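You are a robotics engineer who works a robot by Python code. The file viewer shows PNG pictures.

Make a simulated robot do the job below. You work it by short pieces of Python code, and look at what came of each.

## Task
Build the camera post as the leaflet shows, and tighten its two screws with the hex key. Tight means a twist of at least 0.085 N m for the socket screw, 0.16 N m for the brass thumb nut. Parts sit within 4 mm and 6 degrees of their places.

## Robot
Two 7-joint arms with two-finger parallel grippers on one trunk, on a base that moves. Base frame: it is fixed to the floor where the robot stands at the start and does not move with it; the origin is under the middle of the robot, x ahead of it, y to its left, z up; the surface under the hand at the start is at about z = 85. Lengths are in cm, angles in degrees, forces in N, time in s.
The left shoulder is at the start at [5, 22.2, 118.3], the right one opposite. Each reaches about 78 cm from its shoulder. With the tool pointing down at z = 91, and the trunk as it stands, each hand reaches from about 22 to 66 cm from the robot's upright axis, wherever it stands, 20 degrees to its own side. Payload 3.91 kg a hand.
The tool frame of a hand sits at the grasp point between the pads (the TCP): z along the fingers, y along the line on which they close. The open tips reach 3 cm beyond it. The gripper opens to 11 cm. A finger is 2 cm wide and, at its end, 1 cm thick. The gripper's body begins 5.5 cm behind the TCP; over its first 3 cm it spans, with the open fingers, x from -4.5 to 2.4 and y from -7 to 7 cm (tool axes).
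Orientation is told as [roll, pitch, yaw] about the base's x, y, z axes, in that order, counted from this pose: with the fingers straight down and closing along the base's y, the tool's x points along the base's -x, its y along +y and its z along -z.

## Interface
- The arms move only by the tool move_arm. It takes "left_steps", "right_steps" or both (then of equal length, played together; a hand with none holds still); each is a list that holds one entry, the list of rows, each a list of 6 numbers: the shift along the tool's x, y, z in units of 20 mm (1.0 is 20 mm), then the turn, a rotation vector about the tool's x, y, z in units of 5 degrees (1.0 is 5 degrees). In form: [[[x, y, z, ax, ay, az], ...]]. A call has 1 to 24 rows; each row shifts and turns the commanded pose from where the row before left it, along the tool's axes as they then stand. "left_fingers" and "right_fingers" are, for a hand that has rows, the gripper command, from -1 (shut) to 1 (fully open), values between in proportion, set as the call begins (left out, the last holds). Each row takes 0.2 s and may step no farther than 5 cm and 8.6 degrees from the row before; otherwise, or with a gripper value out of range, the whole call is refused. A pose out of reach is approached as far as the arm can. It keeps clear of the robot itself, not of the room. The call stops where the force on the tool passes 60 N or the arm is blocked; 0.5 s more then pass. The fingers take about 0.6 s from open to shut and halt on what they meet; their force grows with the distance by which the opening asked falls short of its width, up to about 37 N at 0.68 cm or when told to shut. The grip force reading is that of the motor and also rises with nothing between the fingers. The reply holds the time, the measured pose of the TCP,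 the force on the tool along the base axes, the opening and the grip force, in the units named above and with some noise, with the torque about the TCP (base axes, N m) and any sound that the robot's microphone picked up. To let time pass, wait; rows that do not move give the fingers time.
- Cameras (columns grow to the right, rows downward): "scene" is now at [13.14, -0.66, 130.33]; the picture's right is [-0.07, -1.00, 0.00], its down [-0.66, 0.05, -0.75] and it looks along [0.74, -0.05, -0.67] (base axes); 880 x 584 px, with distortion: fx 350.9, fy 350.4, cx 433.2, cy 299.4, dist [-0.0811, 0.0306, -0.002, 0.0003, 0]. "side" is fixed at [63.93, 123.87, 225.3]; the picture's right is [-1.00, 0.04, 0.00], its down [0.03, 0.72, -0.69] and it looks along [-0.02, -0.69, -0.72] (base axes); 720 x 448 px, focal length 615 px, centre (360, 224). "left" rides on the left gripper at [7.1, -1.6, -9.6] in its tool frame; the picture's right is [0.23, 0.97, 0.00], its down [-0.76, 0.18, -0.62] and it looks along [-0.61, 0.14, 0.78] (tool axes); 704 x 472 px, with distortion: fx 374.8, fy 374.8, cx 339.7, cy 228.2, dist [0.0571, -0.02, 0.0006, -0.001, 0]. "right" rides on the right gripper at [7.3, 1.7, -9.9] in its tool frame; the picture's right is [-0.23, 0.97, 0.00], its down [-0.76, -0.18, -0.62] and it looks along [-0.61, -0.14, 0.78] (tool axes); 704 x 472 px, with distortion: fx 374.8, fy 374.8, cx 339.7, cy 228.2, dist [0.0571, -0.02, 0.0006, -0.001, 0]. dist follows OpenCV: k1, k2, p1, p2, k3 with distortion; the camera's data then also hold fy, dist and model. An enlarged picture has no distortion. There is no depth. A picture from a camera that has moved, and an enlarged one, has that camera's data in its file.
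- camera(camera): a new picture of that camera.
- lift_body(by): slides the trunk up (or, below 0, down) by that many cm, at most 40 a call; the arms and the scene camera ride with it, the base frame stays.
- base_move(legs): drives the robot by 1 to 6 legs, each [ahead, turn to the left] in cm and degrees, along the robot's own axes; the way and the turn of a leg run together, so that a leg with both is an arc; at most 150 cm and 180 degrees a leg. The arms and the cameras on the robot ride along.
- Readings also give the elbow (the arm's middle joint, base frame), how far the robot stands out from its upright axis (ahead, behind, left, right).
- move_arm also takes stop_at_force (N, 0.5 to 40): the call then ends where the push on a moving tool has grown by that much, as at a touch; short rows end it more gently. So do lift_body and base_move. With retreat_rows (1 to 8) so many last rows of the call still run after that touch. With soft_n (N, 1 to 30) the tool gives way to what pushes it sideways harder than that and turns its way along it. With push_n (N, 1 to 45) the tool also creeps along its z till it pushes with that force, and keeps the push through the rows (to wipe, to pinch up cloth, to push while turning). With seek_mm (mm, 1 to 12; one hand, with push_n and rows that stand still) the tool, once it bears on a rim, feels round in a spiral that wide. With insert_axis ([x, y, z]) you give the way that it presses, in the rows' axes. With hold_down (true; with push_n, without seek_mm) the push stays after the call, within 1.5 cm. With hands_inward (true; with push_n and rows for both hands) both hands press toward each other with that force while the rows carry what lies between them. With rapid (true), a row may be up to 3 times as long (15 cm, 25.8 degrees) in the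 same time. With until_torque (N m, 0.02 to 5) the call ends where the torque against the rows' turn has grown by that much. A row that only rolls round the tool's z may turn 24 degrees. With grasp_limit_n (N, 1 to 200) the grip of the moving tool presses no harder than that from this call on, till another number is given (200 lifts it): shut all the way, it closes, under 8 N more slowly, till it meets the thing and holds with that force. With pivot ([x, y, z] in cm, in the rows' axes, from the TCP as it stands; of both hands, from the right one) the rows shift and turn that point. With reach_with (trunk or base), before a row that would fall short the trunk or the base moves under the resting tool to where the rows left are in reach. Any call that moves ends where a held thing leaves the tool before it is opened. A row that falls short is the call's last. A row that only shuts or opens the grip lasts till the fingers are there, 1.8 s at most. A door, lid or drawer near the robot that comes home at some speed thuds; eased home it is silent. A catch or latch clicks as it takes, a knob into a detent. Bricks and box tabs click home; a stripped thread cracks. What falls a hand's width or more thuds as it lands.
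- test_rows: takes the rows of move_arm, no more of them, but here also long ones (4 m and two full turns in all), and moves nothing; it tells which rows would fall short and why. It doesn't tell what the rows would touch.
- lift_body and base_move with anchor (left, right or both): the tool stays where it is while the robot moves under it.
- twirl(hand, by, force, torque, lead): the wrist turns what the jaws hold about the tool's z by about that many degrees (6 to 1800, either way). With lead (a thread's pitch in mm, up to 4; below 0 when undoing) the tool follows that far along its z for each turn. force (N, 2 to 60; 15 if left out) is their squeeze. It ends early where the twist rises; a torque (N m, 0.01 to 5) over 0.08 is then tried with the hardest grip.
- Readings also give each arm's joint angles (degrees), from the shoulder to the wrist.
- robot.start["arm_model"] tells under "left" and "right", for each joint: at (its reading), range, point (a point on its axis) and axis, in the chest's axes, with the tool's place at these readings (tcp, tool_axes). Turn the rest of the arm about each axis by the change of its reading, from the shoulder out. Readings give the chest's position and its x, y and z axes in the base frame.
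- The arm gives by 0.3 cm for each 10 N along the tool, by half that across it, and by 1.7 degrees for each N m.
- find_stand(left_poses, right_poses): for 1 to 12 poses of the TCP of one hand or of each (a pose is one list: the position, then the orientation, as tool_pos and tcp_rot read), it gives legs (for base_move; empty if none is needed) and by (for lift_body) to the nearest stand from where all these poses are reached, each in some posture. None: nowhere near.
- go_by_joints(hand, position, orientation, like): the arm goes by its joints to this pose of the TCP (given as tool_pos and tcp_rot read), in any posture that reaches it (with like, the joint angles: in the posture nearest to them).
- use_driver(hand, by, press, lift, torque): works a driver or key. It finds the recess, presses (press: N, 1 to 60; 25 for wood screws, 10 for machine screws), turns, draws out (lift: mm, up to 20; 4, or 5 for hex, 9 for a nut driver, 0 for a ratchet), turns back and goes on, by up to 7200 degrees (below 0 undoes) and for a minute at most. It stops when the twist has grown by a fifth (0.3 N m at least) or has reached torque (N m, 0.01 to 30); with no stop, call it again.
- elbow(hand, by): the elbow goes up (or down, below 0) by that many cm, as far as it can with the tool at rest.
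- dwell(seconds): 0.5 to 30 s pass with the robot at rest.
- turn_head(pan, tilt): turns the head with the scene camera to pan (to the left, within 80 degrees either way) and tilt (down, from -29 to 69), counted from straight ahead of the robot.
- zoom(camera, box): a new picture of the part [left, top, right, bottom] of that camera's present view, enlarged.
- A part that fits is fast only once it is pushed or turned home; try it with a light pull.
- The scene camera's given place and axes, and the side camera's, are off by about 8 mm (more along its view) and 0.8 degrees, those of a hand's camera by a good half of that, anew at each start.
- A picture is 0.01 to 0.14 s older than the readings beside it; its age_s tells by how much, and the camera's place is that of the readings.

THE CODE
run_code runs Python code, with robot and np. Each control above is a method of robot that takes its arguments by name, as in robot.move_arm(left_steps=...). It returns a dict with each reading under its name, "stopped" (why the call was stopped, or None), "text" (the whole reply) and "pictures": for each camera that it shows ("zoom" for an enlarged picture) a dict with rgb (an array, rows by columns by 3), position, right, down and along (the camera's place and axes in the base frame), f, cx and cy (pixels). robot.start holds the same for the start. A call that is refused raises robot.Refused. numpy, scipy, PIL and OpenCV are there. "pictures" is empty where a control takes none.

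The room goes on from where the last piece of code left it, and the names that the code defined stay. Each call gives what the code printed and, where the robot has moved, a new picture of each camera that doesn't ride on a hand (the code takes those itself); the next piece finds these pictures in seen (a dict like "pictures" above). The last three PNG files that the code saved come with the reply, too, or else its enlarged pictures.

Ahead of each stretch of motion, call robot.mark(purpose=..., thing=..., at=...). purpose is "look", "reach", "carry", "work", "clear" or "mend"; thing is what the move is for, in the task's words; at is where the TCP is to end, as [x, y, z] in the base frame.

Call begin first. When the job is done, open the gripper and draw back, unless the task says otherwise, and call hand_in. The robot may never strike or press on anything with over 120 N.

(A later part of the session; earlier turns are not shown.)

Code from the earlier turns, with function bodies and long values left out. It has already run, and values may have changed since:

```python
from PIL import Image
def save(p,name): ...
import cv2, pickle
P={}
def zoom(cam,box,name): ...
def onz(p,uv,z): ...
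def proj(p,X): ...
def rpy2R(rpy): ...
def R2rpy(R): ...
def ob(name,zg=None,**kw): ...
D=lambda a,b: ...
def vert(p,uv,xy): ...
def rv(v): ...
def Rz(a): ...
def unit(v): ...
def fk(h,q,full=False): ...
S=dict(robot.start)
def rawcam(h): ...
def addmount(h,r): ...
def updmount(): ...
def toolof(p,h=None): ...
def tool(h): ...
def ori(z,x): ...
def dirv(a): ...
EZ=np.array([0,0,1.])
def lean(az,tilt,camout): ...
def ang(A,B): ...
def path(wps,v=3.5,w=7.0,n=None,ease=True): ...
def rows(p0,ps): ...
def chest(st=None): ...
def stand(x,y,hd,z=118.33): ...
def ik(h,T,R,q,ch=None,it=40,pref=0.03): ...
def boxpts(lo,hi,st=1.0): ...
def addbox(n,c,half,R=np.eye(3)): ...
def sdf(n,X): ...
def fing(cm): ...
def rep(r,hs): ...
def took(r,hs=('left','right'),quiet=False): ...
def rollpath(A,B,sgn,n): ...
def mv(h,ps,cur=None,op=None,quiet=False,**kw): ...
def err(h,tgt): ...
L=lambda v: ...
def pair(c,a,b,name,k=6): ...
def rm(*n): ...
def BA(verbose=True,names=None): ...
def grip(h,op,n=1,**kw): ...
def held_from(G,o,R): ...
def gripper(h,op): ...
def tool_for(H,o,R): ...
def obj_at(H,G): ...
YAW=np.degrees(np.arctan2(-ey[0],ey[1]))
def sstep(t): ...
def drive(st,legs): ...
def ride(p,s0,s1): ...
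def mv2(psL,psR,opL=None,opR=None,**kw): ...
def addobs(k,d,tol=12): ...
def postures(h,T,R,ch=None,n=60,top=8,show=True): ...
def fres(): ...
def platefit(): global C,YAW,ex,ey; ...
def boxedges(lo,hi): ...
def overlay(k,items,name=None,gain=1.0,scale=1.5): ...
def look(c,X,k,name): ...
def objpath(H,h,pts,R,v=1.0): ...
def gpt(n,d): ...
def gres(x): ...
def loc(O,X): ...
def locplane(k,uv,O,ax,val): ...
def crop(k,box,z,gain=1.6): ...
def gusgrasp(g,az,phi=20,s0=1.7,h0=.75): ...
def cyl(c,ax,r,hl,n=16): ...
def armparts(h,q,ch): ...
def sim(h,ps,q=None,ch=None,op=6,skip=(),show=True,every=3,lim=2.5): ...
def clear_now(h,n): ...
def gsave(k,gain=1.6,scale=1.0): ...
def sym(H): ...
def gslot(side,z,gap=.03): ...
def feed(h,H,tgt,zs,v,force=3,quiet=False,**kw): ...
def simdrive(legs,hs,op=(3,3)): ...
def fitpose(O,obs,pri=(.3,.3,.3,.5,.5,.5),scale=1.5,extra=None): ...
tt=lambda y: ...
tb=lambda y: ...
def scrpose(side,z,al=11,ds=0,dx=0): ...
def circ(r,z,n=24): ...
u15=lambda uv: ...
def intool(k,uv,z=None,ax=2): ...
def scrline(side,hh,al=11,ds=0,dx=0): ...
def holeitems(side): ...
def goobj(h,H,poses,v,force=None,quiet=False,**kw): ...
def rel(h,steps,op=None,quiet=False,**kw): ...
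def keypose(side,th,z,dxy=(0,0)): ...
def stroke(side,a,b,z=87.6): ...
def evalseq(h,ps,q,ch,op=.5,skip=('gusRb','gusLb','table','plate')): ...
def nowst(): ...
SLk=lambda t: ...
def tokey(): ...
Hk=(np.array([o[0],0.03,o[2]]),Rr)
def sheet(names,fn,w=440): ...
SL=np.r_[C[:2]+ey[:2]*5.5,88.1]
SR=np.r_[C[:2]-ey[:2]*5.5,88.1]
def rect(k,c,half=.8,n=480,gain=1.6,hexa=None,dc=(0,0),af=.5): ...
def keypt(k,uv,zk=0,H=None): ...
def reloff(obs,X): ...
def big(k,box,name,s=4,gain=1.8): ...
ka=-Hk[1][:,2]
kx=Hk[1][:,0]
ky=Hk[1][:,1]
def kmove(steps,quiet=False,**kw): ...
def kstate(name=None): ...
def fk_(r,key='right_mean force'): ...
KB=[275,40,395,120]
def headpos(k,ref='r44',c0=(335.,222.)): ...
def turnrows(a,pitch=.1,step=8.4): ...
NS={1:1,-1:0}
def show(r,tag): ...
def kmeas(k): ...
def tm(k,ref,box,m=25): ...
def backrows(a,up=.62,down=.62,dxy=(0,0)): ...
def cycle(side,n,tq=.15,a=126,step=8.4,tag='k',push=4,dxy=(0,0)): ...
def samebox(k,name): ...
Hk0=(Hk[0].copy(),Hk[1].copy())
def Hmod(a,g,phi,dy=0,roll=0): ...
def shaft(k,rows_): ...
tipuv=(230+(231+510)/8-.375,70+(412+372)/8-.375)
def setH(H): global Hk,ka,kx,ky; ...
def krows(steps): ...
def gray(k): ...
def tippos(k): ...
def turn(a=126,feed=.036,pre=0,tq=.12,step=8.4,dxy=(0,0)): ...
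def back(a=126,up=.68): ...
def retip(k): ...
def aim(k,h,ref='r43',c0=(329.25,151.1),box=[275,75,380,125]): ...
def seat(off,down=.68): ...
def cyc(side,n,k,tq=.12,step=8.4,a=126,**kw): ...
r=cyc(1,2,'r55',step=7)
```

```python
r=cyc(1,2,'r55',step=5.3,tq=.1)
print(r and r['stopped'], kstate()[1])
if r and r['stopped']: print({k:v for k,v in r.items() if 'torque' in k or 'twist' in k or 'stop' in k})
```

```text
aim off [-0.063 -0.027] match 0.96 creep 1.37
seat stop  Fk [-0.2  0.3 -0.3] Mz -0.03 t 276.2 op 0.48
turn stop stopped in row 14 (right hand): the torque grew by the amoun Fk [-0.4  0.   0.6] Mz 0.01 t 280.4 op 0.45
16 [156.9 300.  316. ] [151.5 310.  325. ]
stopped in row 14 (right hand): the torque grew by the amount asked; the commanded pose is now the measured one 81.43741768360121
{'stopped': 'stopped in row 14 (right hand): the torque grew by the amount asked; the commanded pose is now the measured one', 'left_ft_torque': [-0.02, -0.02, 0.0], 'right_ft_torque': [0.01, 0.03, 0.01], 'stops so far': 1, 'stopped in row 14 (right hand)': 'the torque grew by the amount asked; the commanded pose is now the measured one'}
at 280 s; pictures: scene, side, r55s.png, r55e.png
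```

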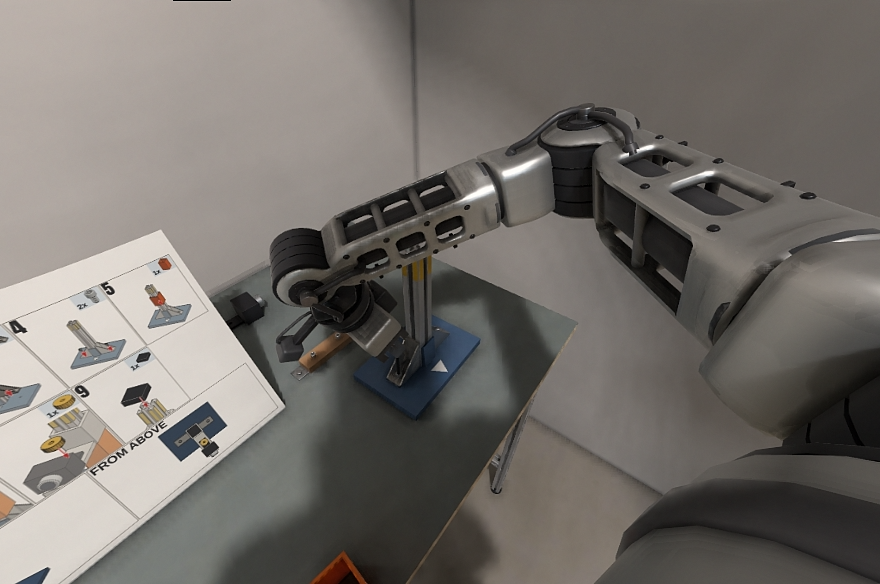

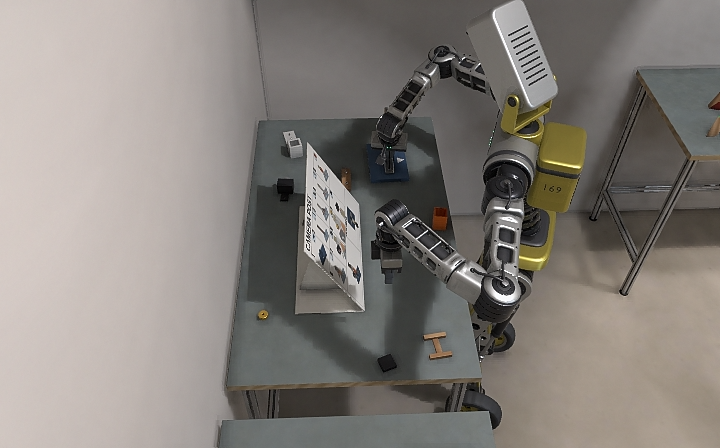

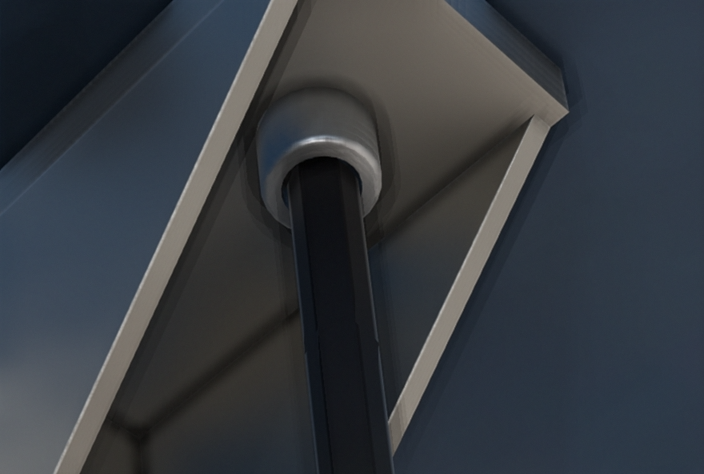

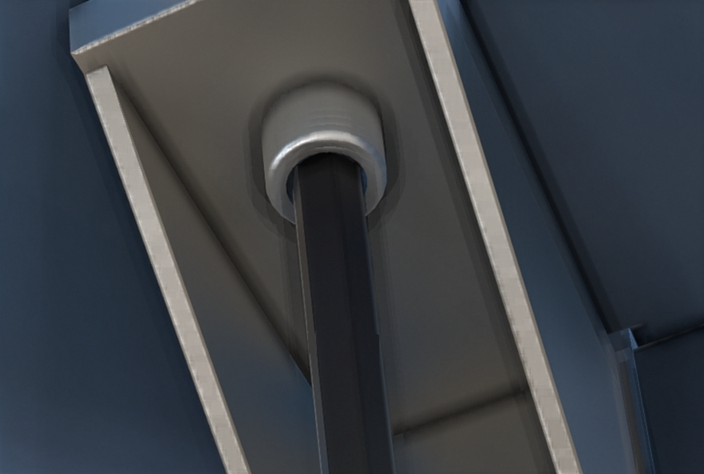

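```python
zoom('right',[200,20,480,260],'r56w'); print('label',tm('r56w','r41',[342,243,356,259]),'short arm',tm('r56w','r41',[520,400,560,445],30))
Image.fromarray(np.hstack([crop('r52w',[200,60,600,474],2,2.),crop('r56w',[200,60,600,474],2,2.)])).save('a1.png')
look('scene',SL+[0,0,4],7,'s56')
```

```text
label (-2.75, -6.75, 0.96) short arm (2.5, 3.0, 0.66)
at 280 s; pictures: r56w.png, a1.png, s56.png
```

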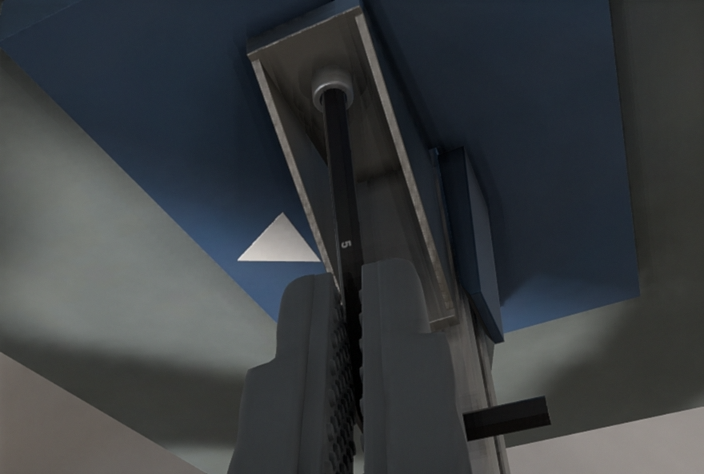

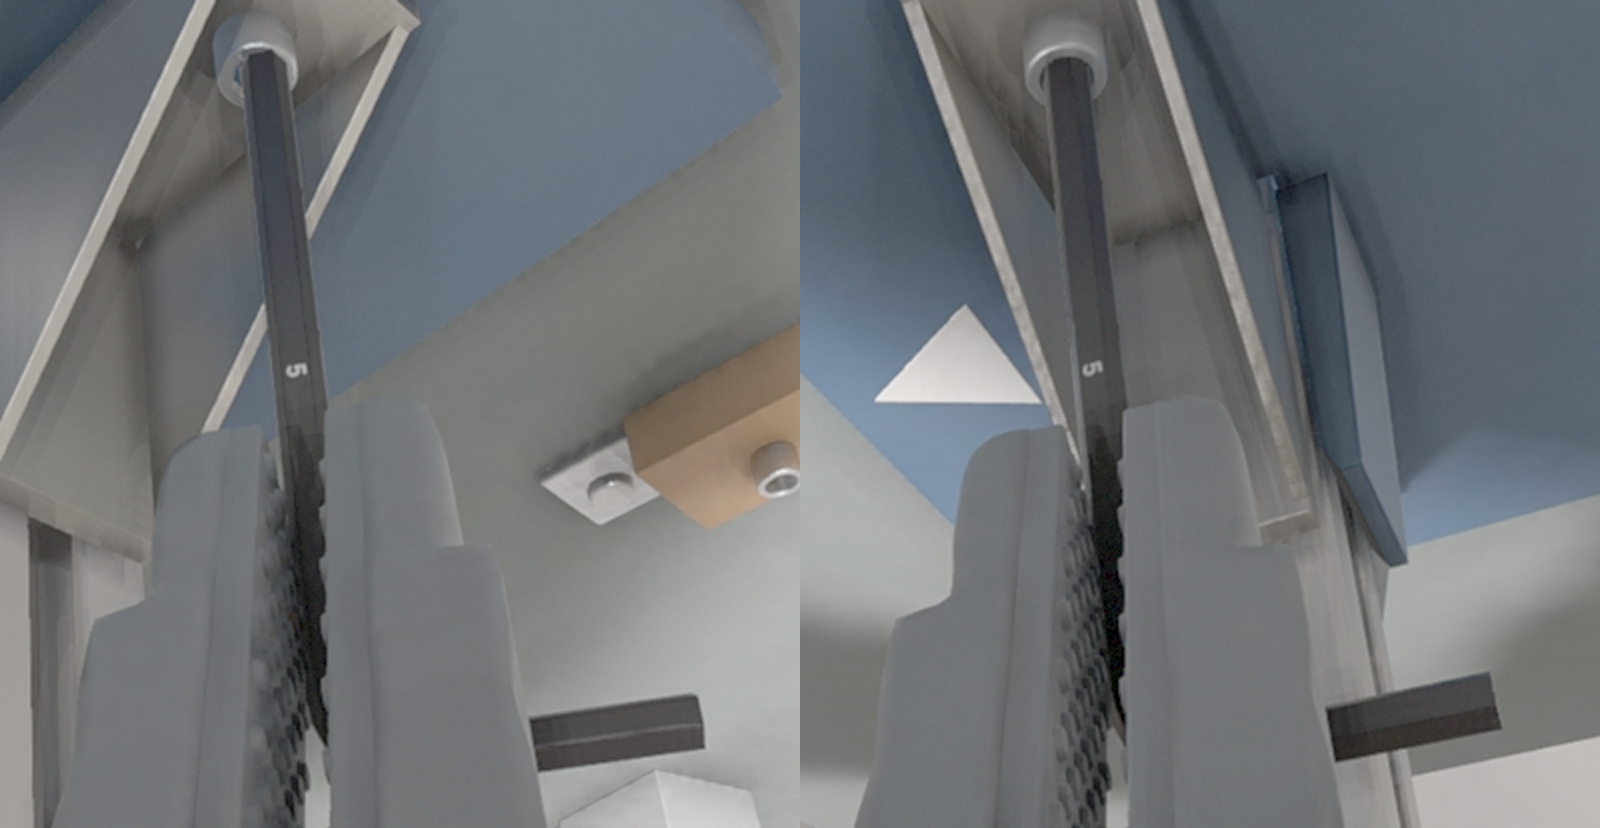

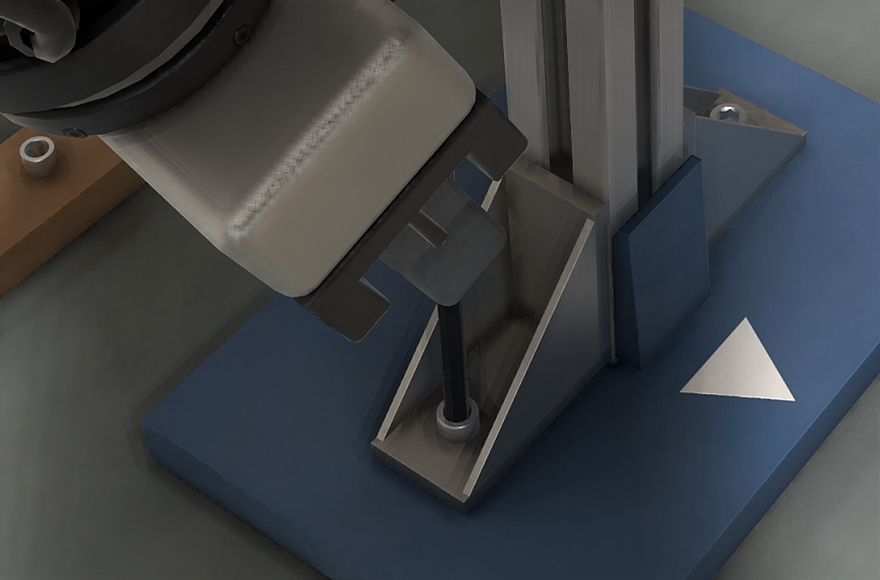

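```python
print([k for k in P['r56w']['rd'].keys()])
def twist(r):
    G=(np.array(r['right_tool_pos']),rpy2R(r['right_tcp_rot'])); d=-(G[1]@Hk[0])/100
    return float((np.array(r['right_ft_torque'])+np.cross(d,r['right_wrist_force']))[2])
def twists(n=6):
    v=[]
    for i in range(n):
        r=robot.camera(camera='side')
        if 'right_ft_torque' in r: v.append(twist(r))
    return np.round(v,3)
print(twists())
```

```text
['stopped', 'text', '2.00 times; it has an f, cx and cy of its own']
[]
at 280 s; pictures: none, as the robot has not moved
```

```python
def pull(goal=.14,maxa=30,st=3):
    tot=0
    while tot<maxa:
        r=kmove([(0,0,-.002,-st/2)]*2,until_torque=.2,quiet=True); tot+=st; tw=twist(r)
        print(tot,'twist %.3f'%tw,'M',r['right_ft_torque'],'Fk',fk_(r),'op',r['right_opening'],r['stopped'])
        if r['stopped'] or tw>=goal or np.linalg.norm(fk_(r)[:2])>6: break
    return r
r=pull(maxa=15)
zoom('right',[200,20,480,260],'r57w'); zoom('right',KB,'r57'); print(kmeas('r57'),kstate()[1])
```

```text
3 twist 0.116 M [-0.01, 0.02, 0.12] Fk [ 0.5 -0.3  0.2] op 0.45 None
6 twist 0.163 M [-0.07, -0.02, 0.15] Fk [ 0.5  1.1 -0.3] op 0.45 None
[np.float64(150.5), 310, 325] 75.64844282092467
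at 282 s; pictures: scene, side, r57w.png, r57.png
```

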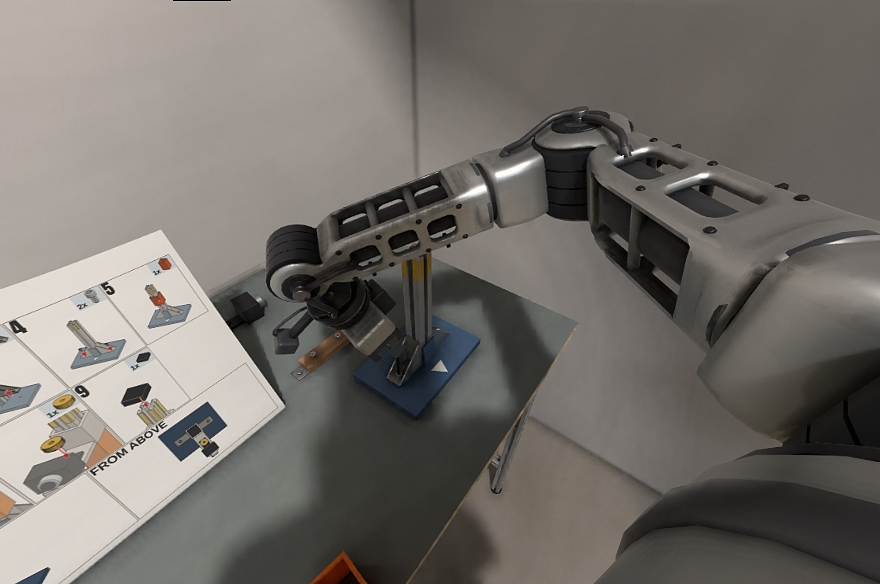

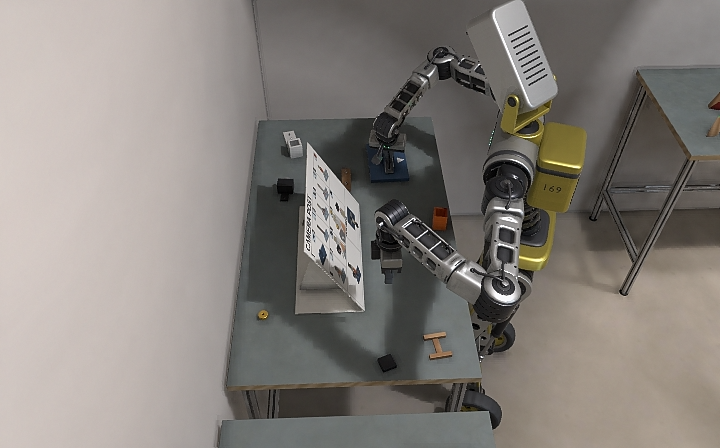

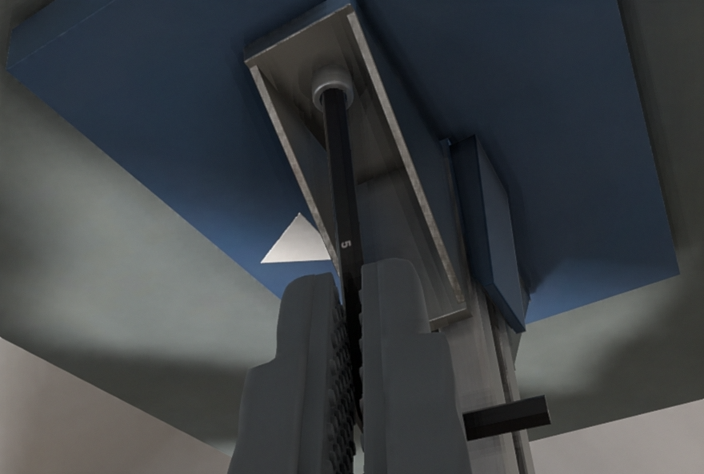

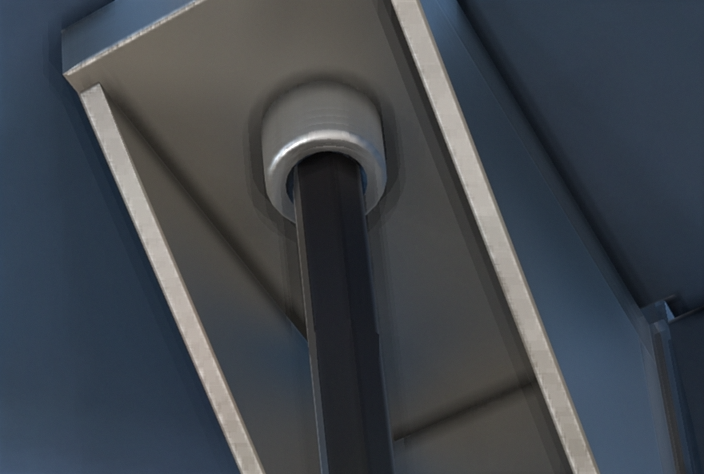

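```python
look('side',SL+[0,0,1],14,'d58'); print('arrow',tm('d58','d43',[450,100,580,195]),'plate corner',tm('d58','d43',[600,370,670,440]),tm('d58','d43',[70,400,140,446]))
look('scene',SR,14,'s58')
c=onz(P['s58'],(440,290),88.1); print(c,SR)
Image.fromarray(rect('s58',SR,half=.8)).save('a1.png')
save(P['r31'],'a2.png'); save(P['r32'],'a3.png')
```

```text
arrow (0.0, 0.0, 1.0) plate corner (-0.5, -0.75, 0.87) (0.0, 0.0, 0.99)
[ 48.076 -43.006  88.1  ] [ 48.081 -43.006  88.1  ]
at 282 s; pictures: a1.png, a2.png, a3.png
```

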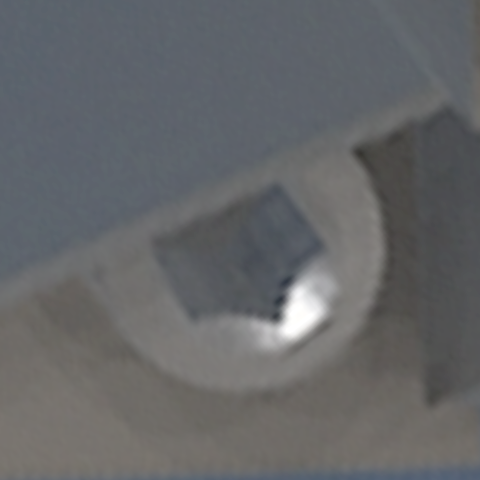

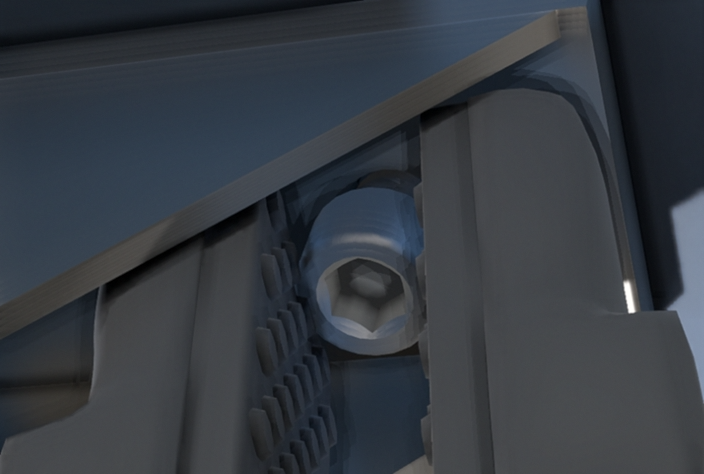

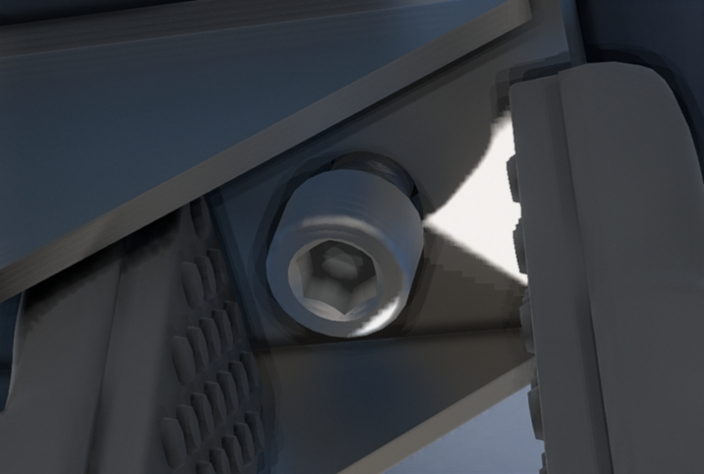

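```python
cur=tool('right'); O=obj_at(Hk,cur); print(O[0])
thR=46
kp=lambda X,az:tool_for(Hk,np.array(X,float),Rz(az))
up=kp(O[0]+[0,0,1.2],77)
wp=[up,kp([48.3,-31.2,91],55),kp([51,-31.5,93],20),kp([54.5,-37.5,93.5],0),kp([51.5,-43.3,92.5],-20),kp([48.6,-43.3,90.6],-38),tool_for(Hk,*keypose(-1,thR,88.65))]
psT=path(wp,v=2.5,w=7.5); print(len(psT))
q=sim('right',psT,op=.5,skip=('plate',),lim=3)
q=sim('right',stroke(-1,70,-56),q,op=.5,skip=('plate',),lim=3)
print(robot.test_rows(right_steps=[rows(cur,[up]+psT)[:24]])['text'])
```

```text
[ 47.778 -32.04   87.378]
19
0 [ 48.1 -30.6  98. ] [  91.   28. -106.   99. -102.  100.  -21.] elb [ 32. -43. 122.] err 0.00
3 [ 49.2 -30.1 100.1] [  94.   24. -106.   89.  -90.  102.   -8.] elb [ 33. -41. 124.] err 0.00
6 [ 51.  -30.6 101.5] [  97.   21. -108.   77.  -79.  103.    3.] elb [ 34. -40. 125.] err 0.00
9 [ 54.1 -33.3 102.2] [  97.   17. -112.   58.  -70.  104.    7.] elb [ 35. -38. 125.] err 0.00
12 [ 54.9 -40.8 102.2] [  95.   17. -117.   37.  -64.  105.    6.] elb [ 35. -39. 124.] err 0.00
15 [ 51.  -44.  100.7] [  96.   30. -118.   49.  -58.  100.   24.] elb [ 31. -44. 124.] err 0.00
18 [ 49.  -43.8  97.6] [  94.   37. -118.   57.  -56.   92.   36.] elb [ 28. -46. 123.] err 0.00
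close: {('fing', 'post'): (2.4, 18), ('held', 'gusL'): (1.47, 0), ('held', 'gusLb'): (0.08, 0), ('held', 'post'): (2.96, 6), ('held', 'gusR'): (1.41, 18), ('held', 'gusRb'): (-0.31, 18), ('block', 'post'): (2.48, 18), ('fing', 'gusR'): (2.74, 18)} joint margin (9, 6, 11)
0 [ 49.3 -43.4  96.5] [  93.   31. -120.   56.  -63.   95.   17.] elb [ 30. -44. 123.] err 0.00
3 [ 48.9 -44.   96.5] [  93.   38. -118.   57.  -54.   89.   42.] elb [ 28. -46. 123.] err 0.00
6 [ 48.3 -44.3  96.5] [  95.   49. -119.   69.  -50.   76.   69.] elb [ 23. -49. 124.] err 0.00
9 [ 47.6 -44.2  96.5] [ 100.   59. -123.   84.  -53.   59.  101.] elb [ 18. -51. 124.] err 0.00
12 [ 47.1 -43.8  96.5] [ 107.   66. -130.   99.  -69.   42.  144.] elb [ 14. -52. 125.] err 0.00
close: {('body', 'post'): (1.65, 0), ('block', 'post'): (1.95, 0), ('fing', 'post'): (2.4, 2), ('fing', 'gusR'): (1.55, 0), ('held', 'table'): (2.74, 0), ('held', 'gusR'): (1.33, 7), ('held', 'gusRb'): (-1.24, 8), ('held', 'post'): (1.25, 12)} joint margin (17, 3, 12)
every row is in reach
at 282 s; pictures: scene, side
```

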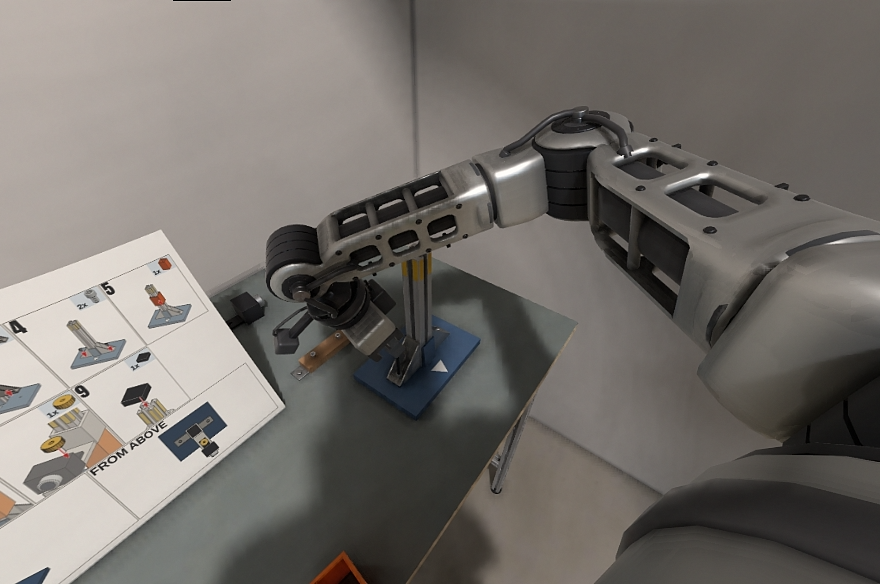

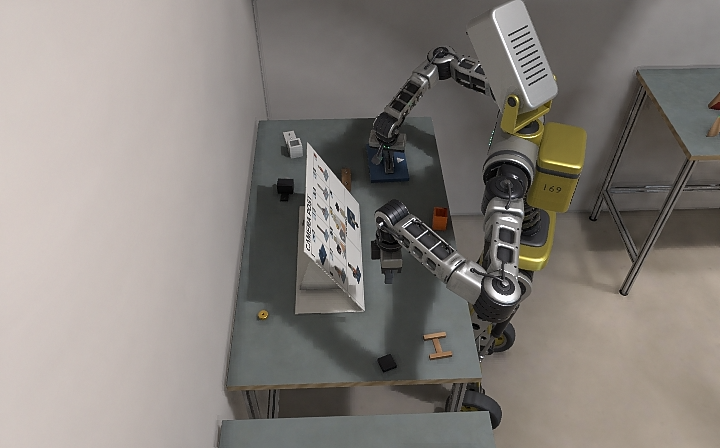

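```python
cur=tool('right'); O=obj_at(Hk,cur); az=np.degrees(np.arctan2(O[1][1,0],O[1][0,0]))
def kp2(dz,da): return tool_for(Hk,O[0]+[0,0,dz],Rz(da)@O[1])
pre=[kp2(.05,4),kp2(.45,4),kp2(1.2,2)]
wp[0]=pre[-1]; psT=pre+path(wp,v=2.5,w=7.5)
robot.mark(purpose='carry',thing='hex key',at=L(psT[-1][0]))
r=mv('right',psT,cur)
print(err('right',psT[-1]), clear_now('right','post'))
zoom('right',KB,'r59'); big('r59',[230,30,430,210],'a1'); look('scene',SR+[0,0,.5],14,'s59'); print(tippos('r59'))
```

```text
right pos [48.93, -43.65, 97.48] F [0.1, 0.7, -1.0] M [0.0, -0.01, -0.04] open 0.45 grip 36.6 q [87.2, 38.8, -103.8, 57.4, -66.0, 96.4, 39.1] elb [27.43, -46.69, 121.32]
t 286.6 stopped None chest [13.07, 0.49, 122.83] {"right joints allow a turn about the tool's z of": [140.0, -210.0], 'stops so far': 1}
(array([-0.26,  0.12, -0.14]), array([ 0.5 , -0.24, -0.07])) 8.76305233747924
(307, np.float32(126.8))
at 287 s; pictures: scene, side, r59.png, a1.png, s59.png
```

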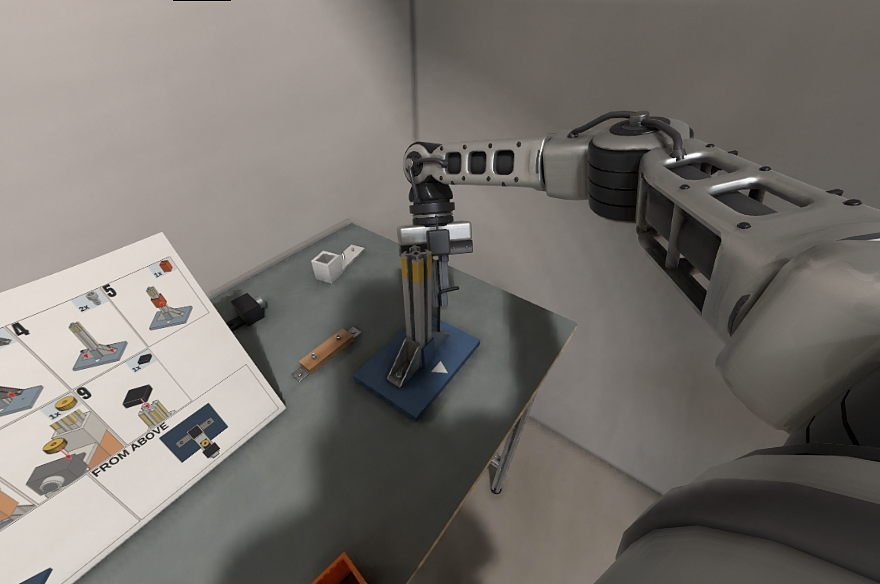

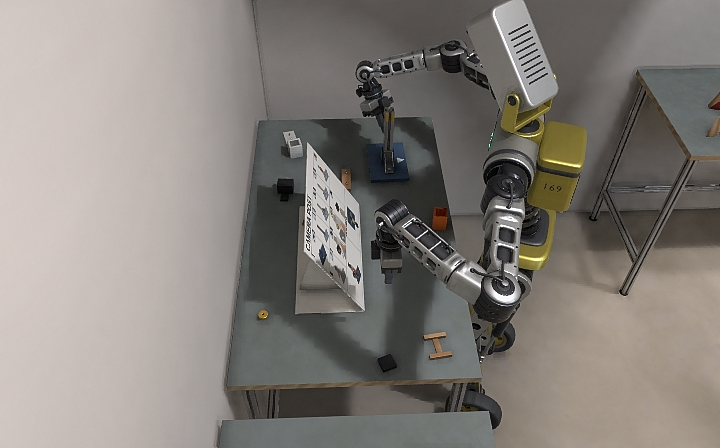

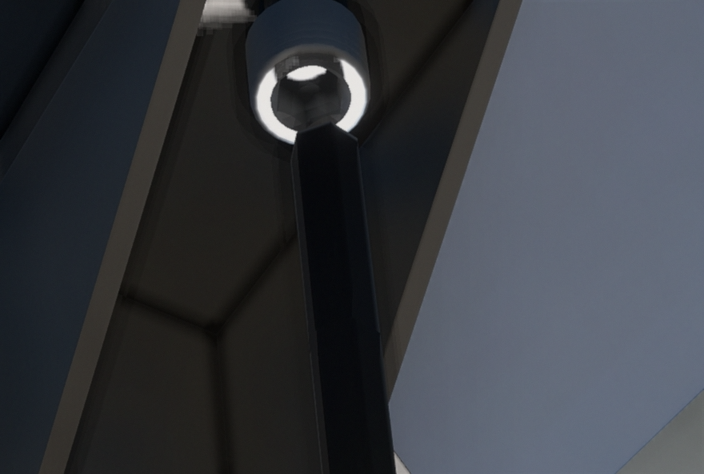

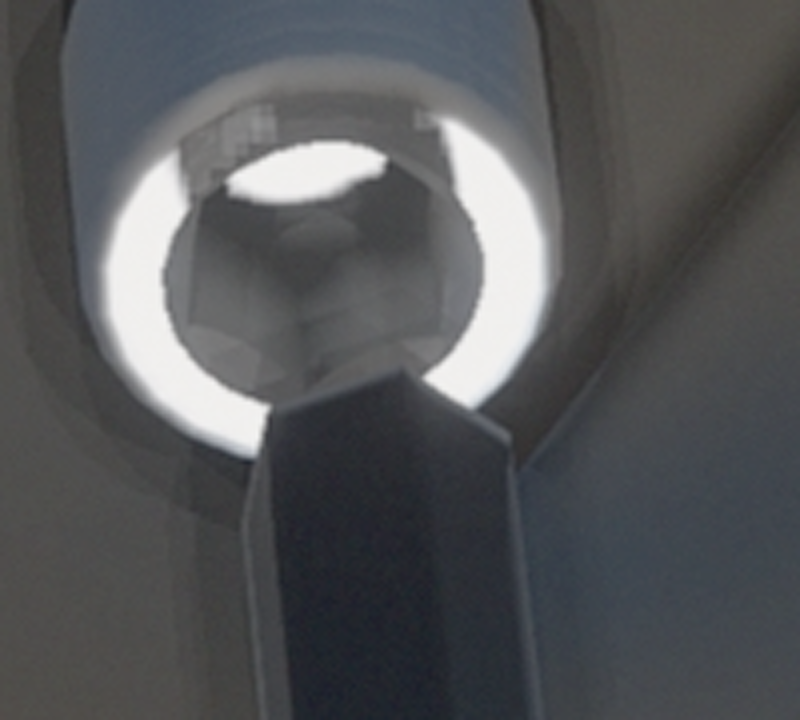

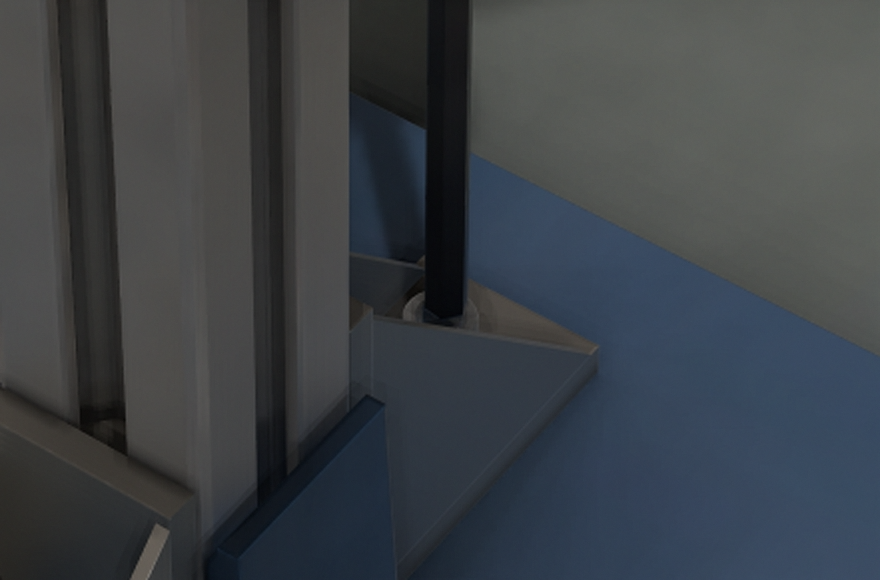

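```python
big('s59',[380,260,510,350],'a1',s=7,gain=2.2)
cv_=lambda x,y:(230+x/4-.375,30+y/4-.375)
pp=np.array([keypt('r59',cv_(*uv)) for uv in [(378.5,480),(244,520),(513,440),(270,411),(404,370)]]); print(pp.round(3))
print(np.degrees(np.arctan2(*(pp[2]-pp[1])[[1,0]])),np.degrees(np.arctan2(*(pp[4]-pp[3])[[1,0]])))
c59=onz(P['r59'],cv_(324,274),88.1); print(c59)
Image.fromarray(np.hstack([rect('r59',c59,half=.7,gain=2.2),rect('r59',c59,half=.7,gain=2.2,hexa=-3,af=.53)])).save('a2.png')
```

```text
[[ 0.066 -0.053  0.   ]
 [ 0.049  0.234  0.   ]
 [ 0.082 -0.337  0.   ]
 [ 0.295  0.119 -0.   ]
 [ 0.313 -0.163  0.   ]]
-86.66817805430107 -86.27603513688507
[ 48.017 -42.973  88.1  ]
at 287 s; pictures: a1.png, a2.png
```

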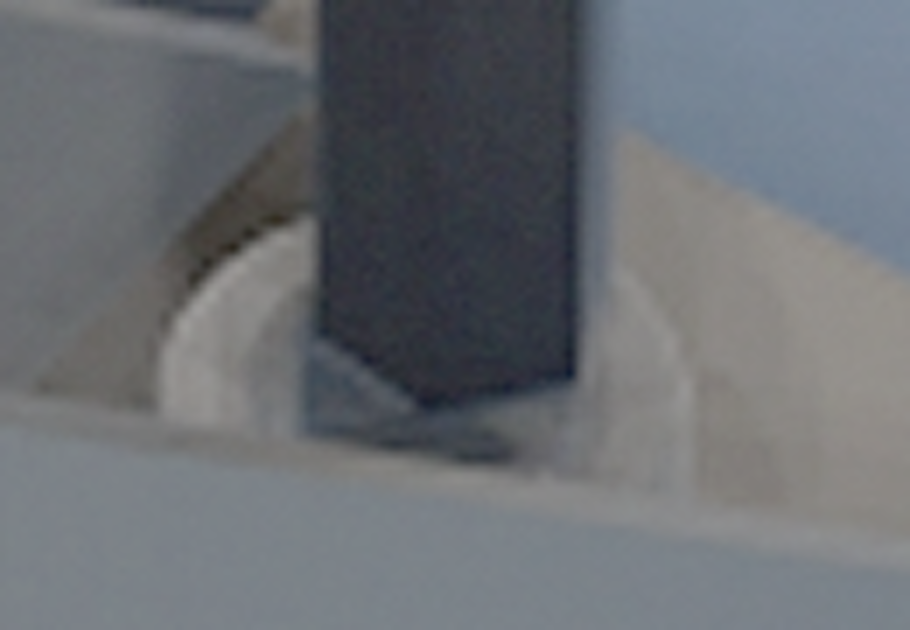

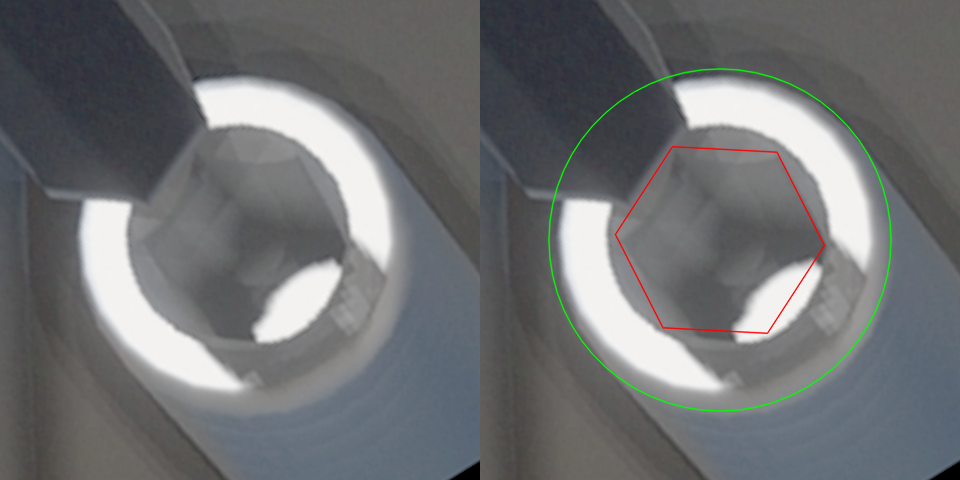

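```python
tuv=cv_(378.5,480); suv=proj(P['r59'],c59+[-.006,.017,0])[0]; print(tuv,suv)
x,res=reloff([('r59',tuv,suv),('s59',(445.7,304.6),(440.7,311.7))],SR); O=obj_at(Hk,toolof(P['r59'])); xk=O[1].T@x; print(x,xk,res,O[0],np.degrees(O[1][:2,2]))
def Hfrom(k,uv):
    e=keypt(k,uv,0,Hk0)[0]; f=e/.29; H=Hmod(.1*f,.045*f,1.3*f); d=keypt(k,uv,0,H); return (H[0]+H[1]@d,H[1]),f
Hn,f=Hfrom('r59',tuv); print(f,Hk0[1].T@(Hn[0]-Hk0[0])); setH(Hn); O=obj_at(Hk,toolof(P['r59'])); print(O[0],O[0]-x,'tilt in key frame',np.degrees(O[1].T@EZ))
```

```text
(324.25, 149.625) [310.056  99.934]
[-0.178  0.114  0.344] [-0.209 -0.032  0.343] [-0.687  0.05   1.088 -0.023] [ 47.854 -42.809  88.516] [-0.239 -0.495]
1.5679154165668445 [ 0.329 -0.05  -0.152]
[ 47.856 -42.879  88.496] [ 48.034 -42.993  88.152] tilt in key frame [ 0.097  0.528 57.293]
at 287 s; pictures: none, as the robot has not moved
```

```python
robot.mark(purpose='work',thing='right socket screw',at=L(np.array(S['right_tool_pos'])+[.15,-.1,-.7]))
r=kmove([(.2,.03,-.08,1.5),(0,0,-.17,0),(0,0,-.14,0),(0,0,-.12,0),(0,0,-.1,0),(0,0,-.07,0),(0,0,-.04,0),(0,0,0,0),(0,0,0,0)],stop_at_force=4,quiet=True); show(r,'seat')
zoom('right',KB,'r60s'); ms=kmeas('r60s'); az=kstate()[1]; print(ms,az,az-YAW+90)
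```

```text
seat stop stopped in row 6 (right hand): the force on the tool changed Fk [-0.3  0.3 -0.5] Mz 0.0 t 288.3 op 0.45
[np.float64(124.8), 311, 326] -40.61339326664814 47.44806942570415
at 288 s; pictures: scene, side, r60s.png
```

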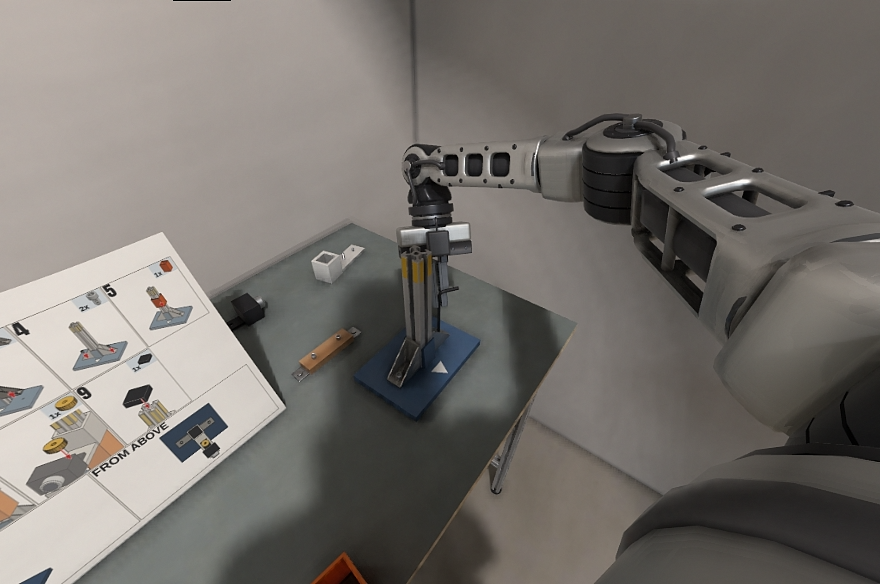

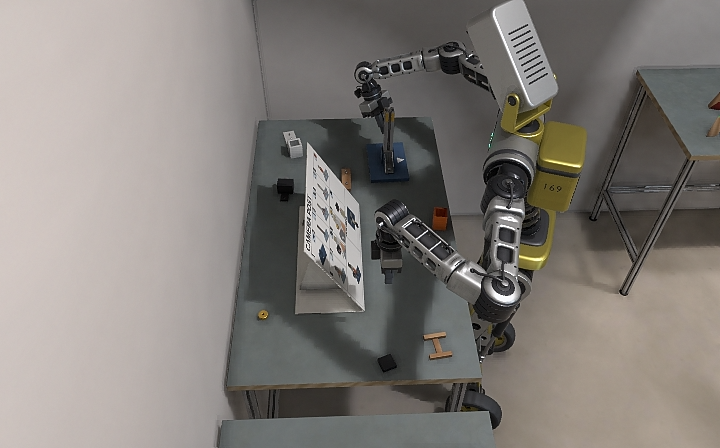

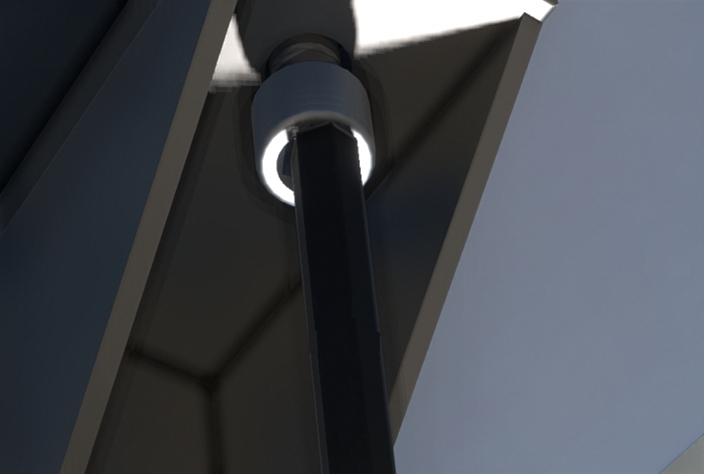

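```python
big('r60s',[230,60,430,240],'a1')
d=keypt('r60s',(317,162),-.02)-keypt('r60s',(325,149.6),0); print(d)
look('scene',SR+[0,0,.5],14,'s60'); big('s60',[380,260,510,350],'a2',s=7,gain=2.2)
```

```text
[-0.12   0.094 -0.02 ]
at 288 s; pictures: a1.png, s60.png, a2.png
```

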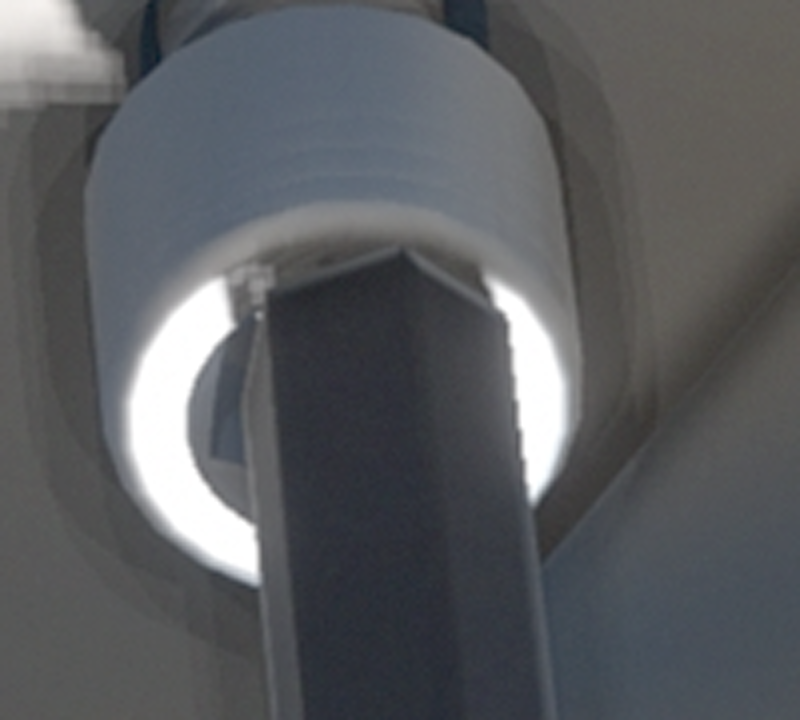

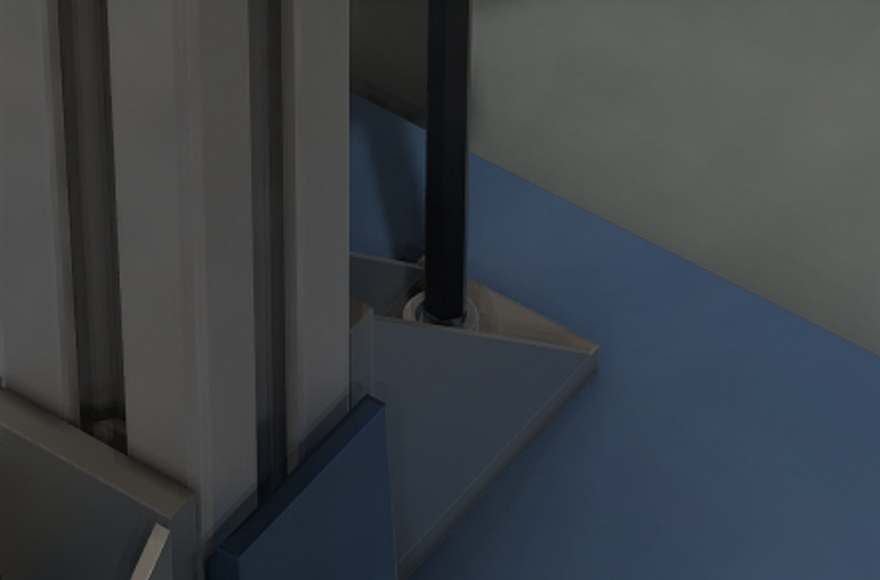

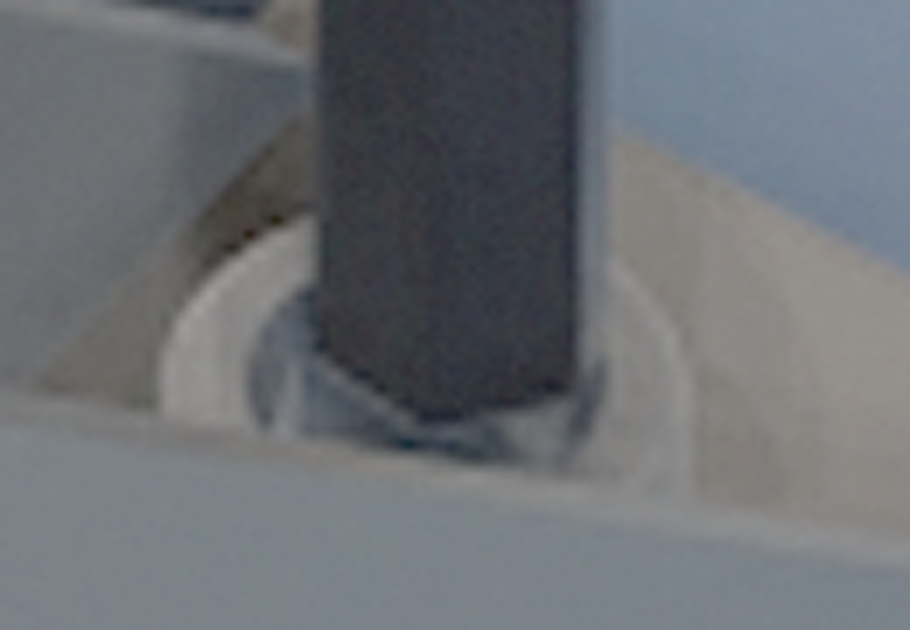

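```python
x,res=reloff([('r60s',(324.1,149.1),(316.1,163.4)),('s60',(445.5,306.2),(440.7,311.7))],SR); O=obj_at(Hk,toolof(P['r60s'])); xk=O[1].T@x; print(xk,res)
robot.mark(purpose='mend',thing='hex key in the right socket screw',at=L(np.array(S['right_tool_pos'])+[0,.1,-.35]))
r=kmove([(-xk[0],-xk[1],.06,0),(0,0,-.08,0),(0,0,-.1,0),(0,0,-.1,0),(0,0,-.08,0),(0,0,-.06,0),(0,0,0,0),(0,0,0,0)],stop_at_force=4,quiet=True); show(r,'seat')
zoom('right',KB,'r61s'); ms=kmeas('r61s'); print(ms)
```

```text
[ 0.102 -0.092 -0.022] [-0.264  0.014  0.413 -0.017]
seat stop  Fk [-0.2 -0.7 -0.5] Mz 0.01 t 290.0 op 0.45
[np.float64(145.6), 311, 326]
at 290 s; pictures: scene, side, r61s.png
```

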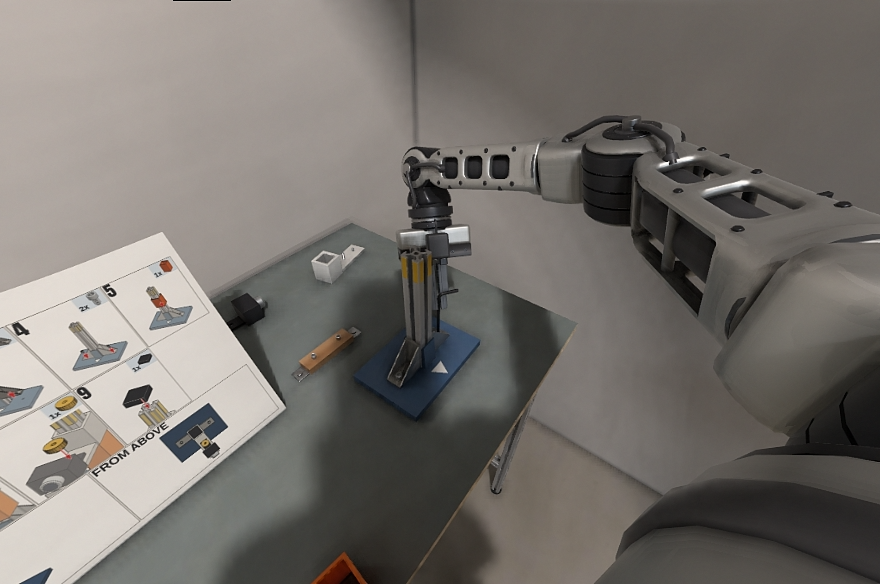

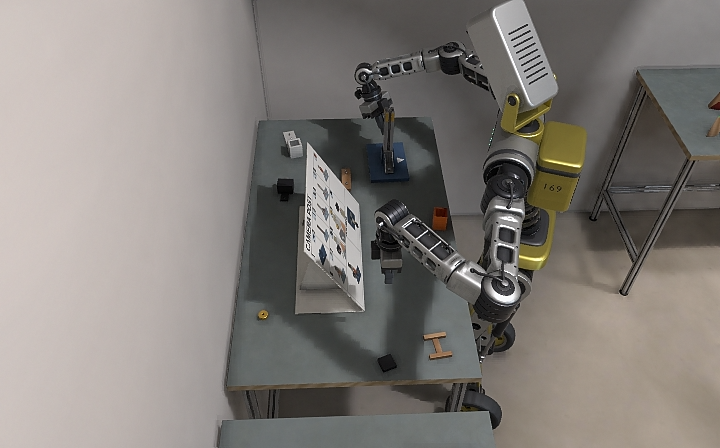

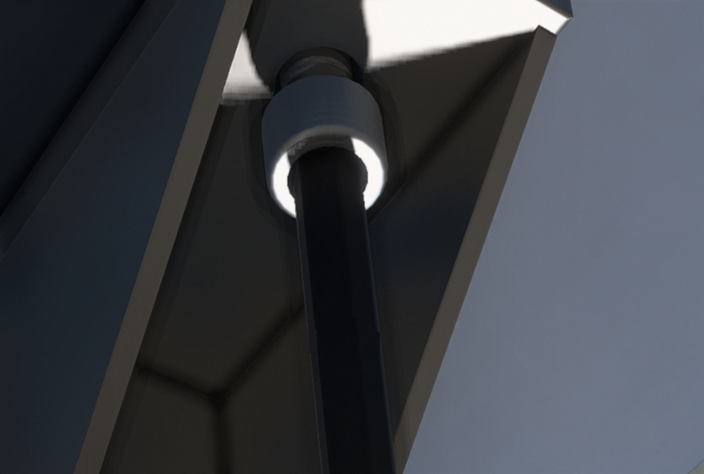

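```python
robot.mark(purpose='work',thing='right socket screw',at=L(S['right_tool_pos']))
rw=[[0,0,-.027/13,-103.5/13] for i in range(13)]; rw[0][2]-=.03
r=kmove(rw,stop_at_force=5,quiet=True); show(r,'turn'); print(np.round(r['right_joint angles']),r['right_elbow']); zoom('right',KB,'r62e'); print(kmeas('r62e'))
if not r['stopped'] and np.linalg.norm(fk_(r)[:2])<3:
    NS[-1]=1; r=back(); zoom('right',KB,'r62'); big('r62',[230,30,430,210],'a1'); look('scene',SR+[0,0,.5],14,'s62'); big('s62',[380,260,510,350],'a2',s=7,gain=2.2); print(kstate()[1]-YAW+90,np.round(r['right_joint angles']),r['right_elbow'])
    save(P['r62e'],'a0.png')
```

```text
turn stop  Fk [-1.1  0.3  0.4] Mz 0.06 t 293.1 op 0.45
[  92.   69. -110.   99.  -76.   48.  146.] [12.88, -51.65, 122.1]
[np.float64(147.3), 310, 325]
70.29600382456849 [  87.   34. -104.   56.  -74.  101.   20.] [29.25, -45.18, 121.2]
at 297 s; pictures: scene, side, s62.png, a2.png, a0.png
```

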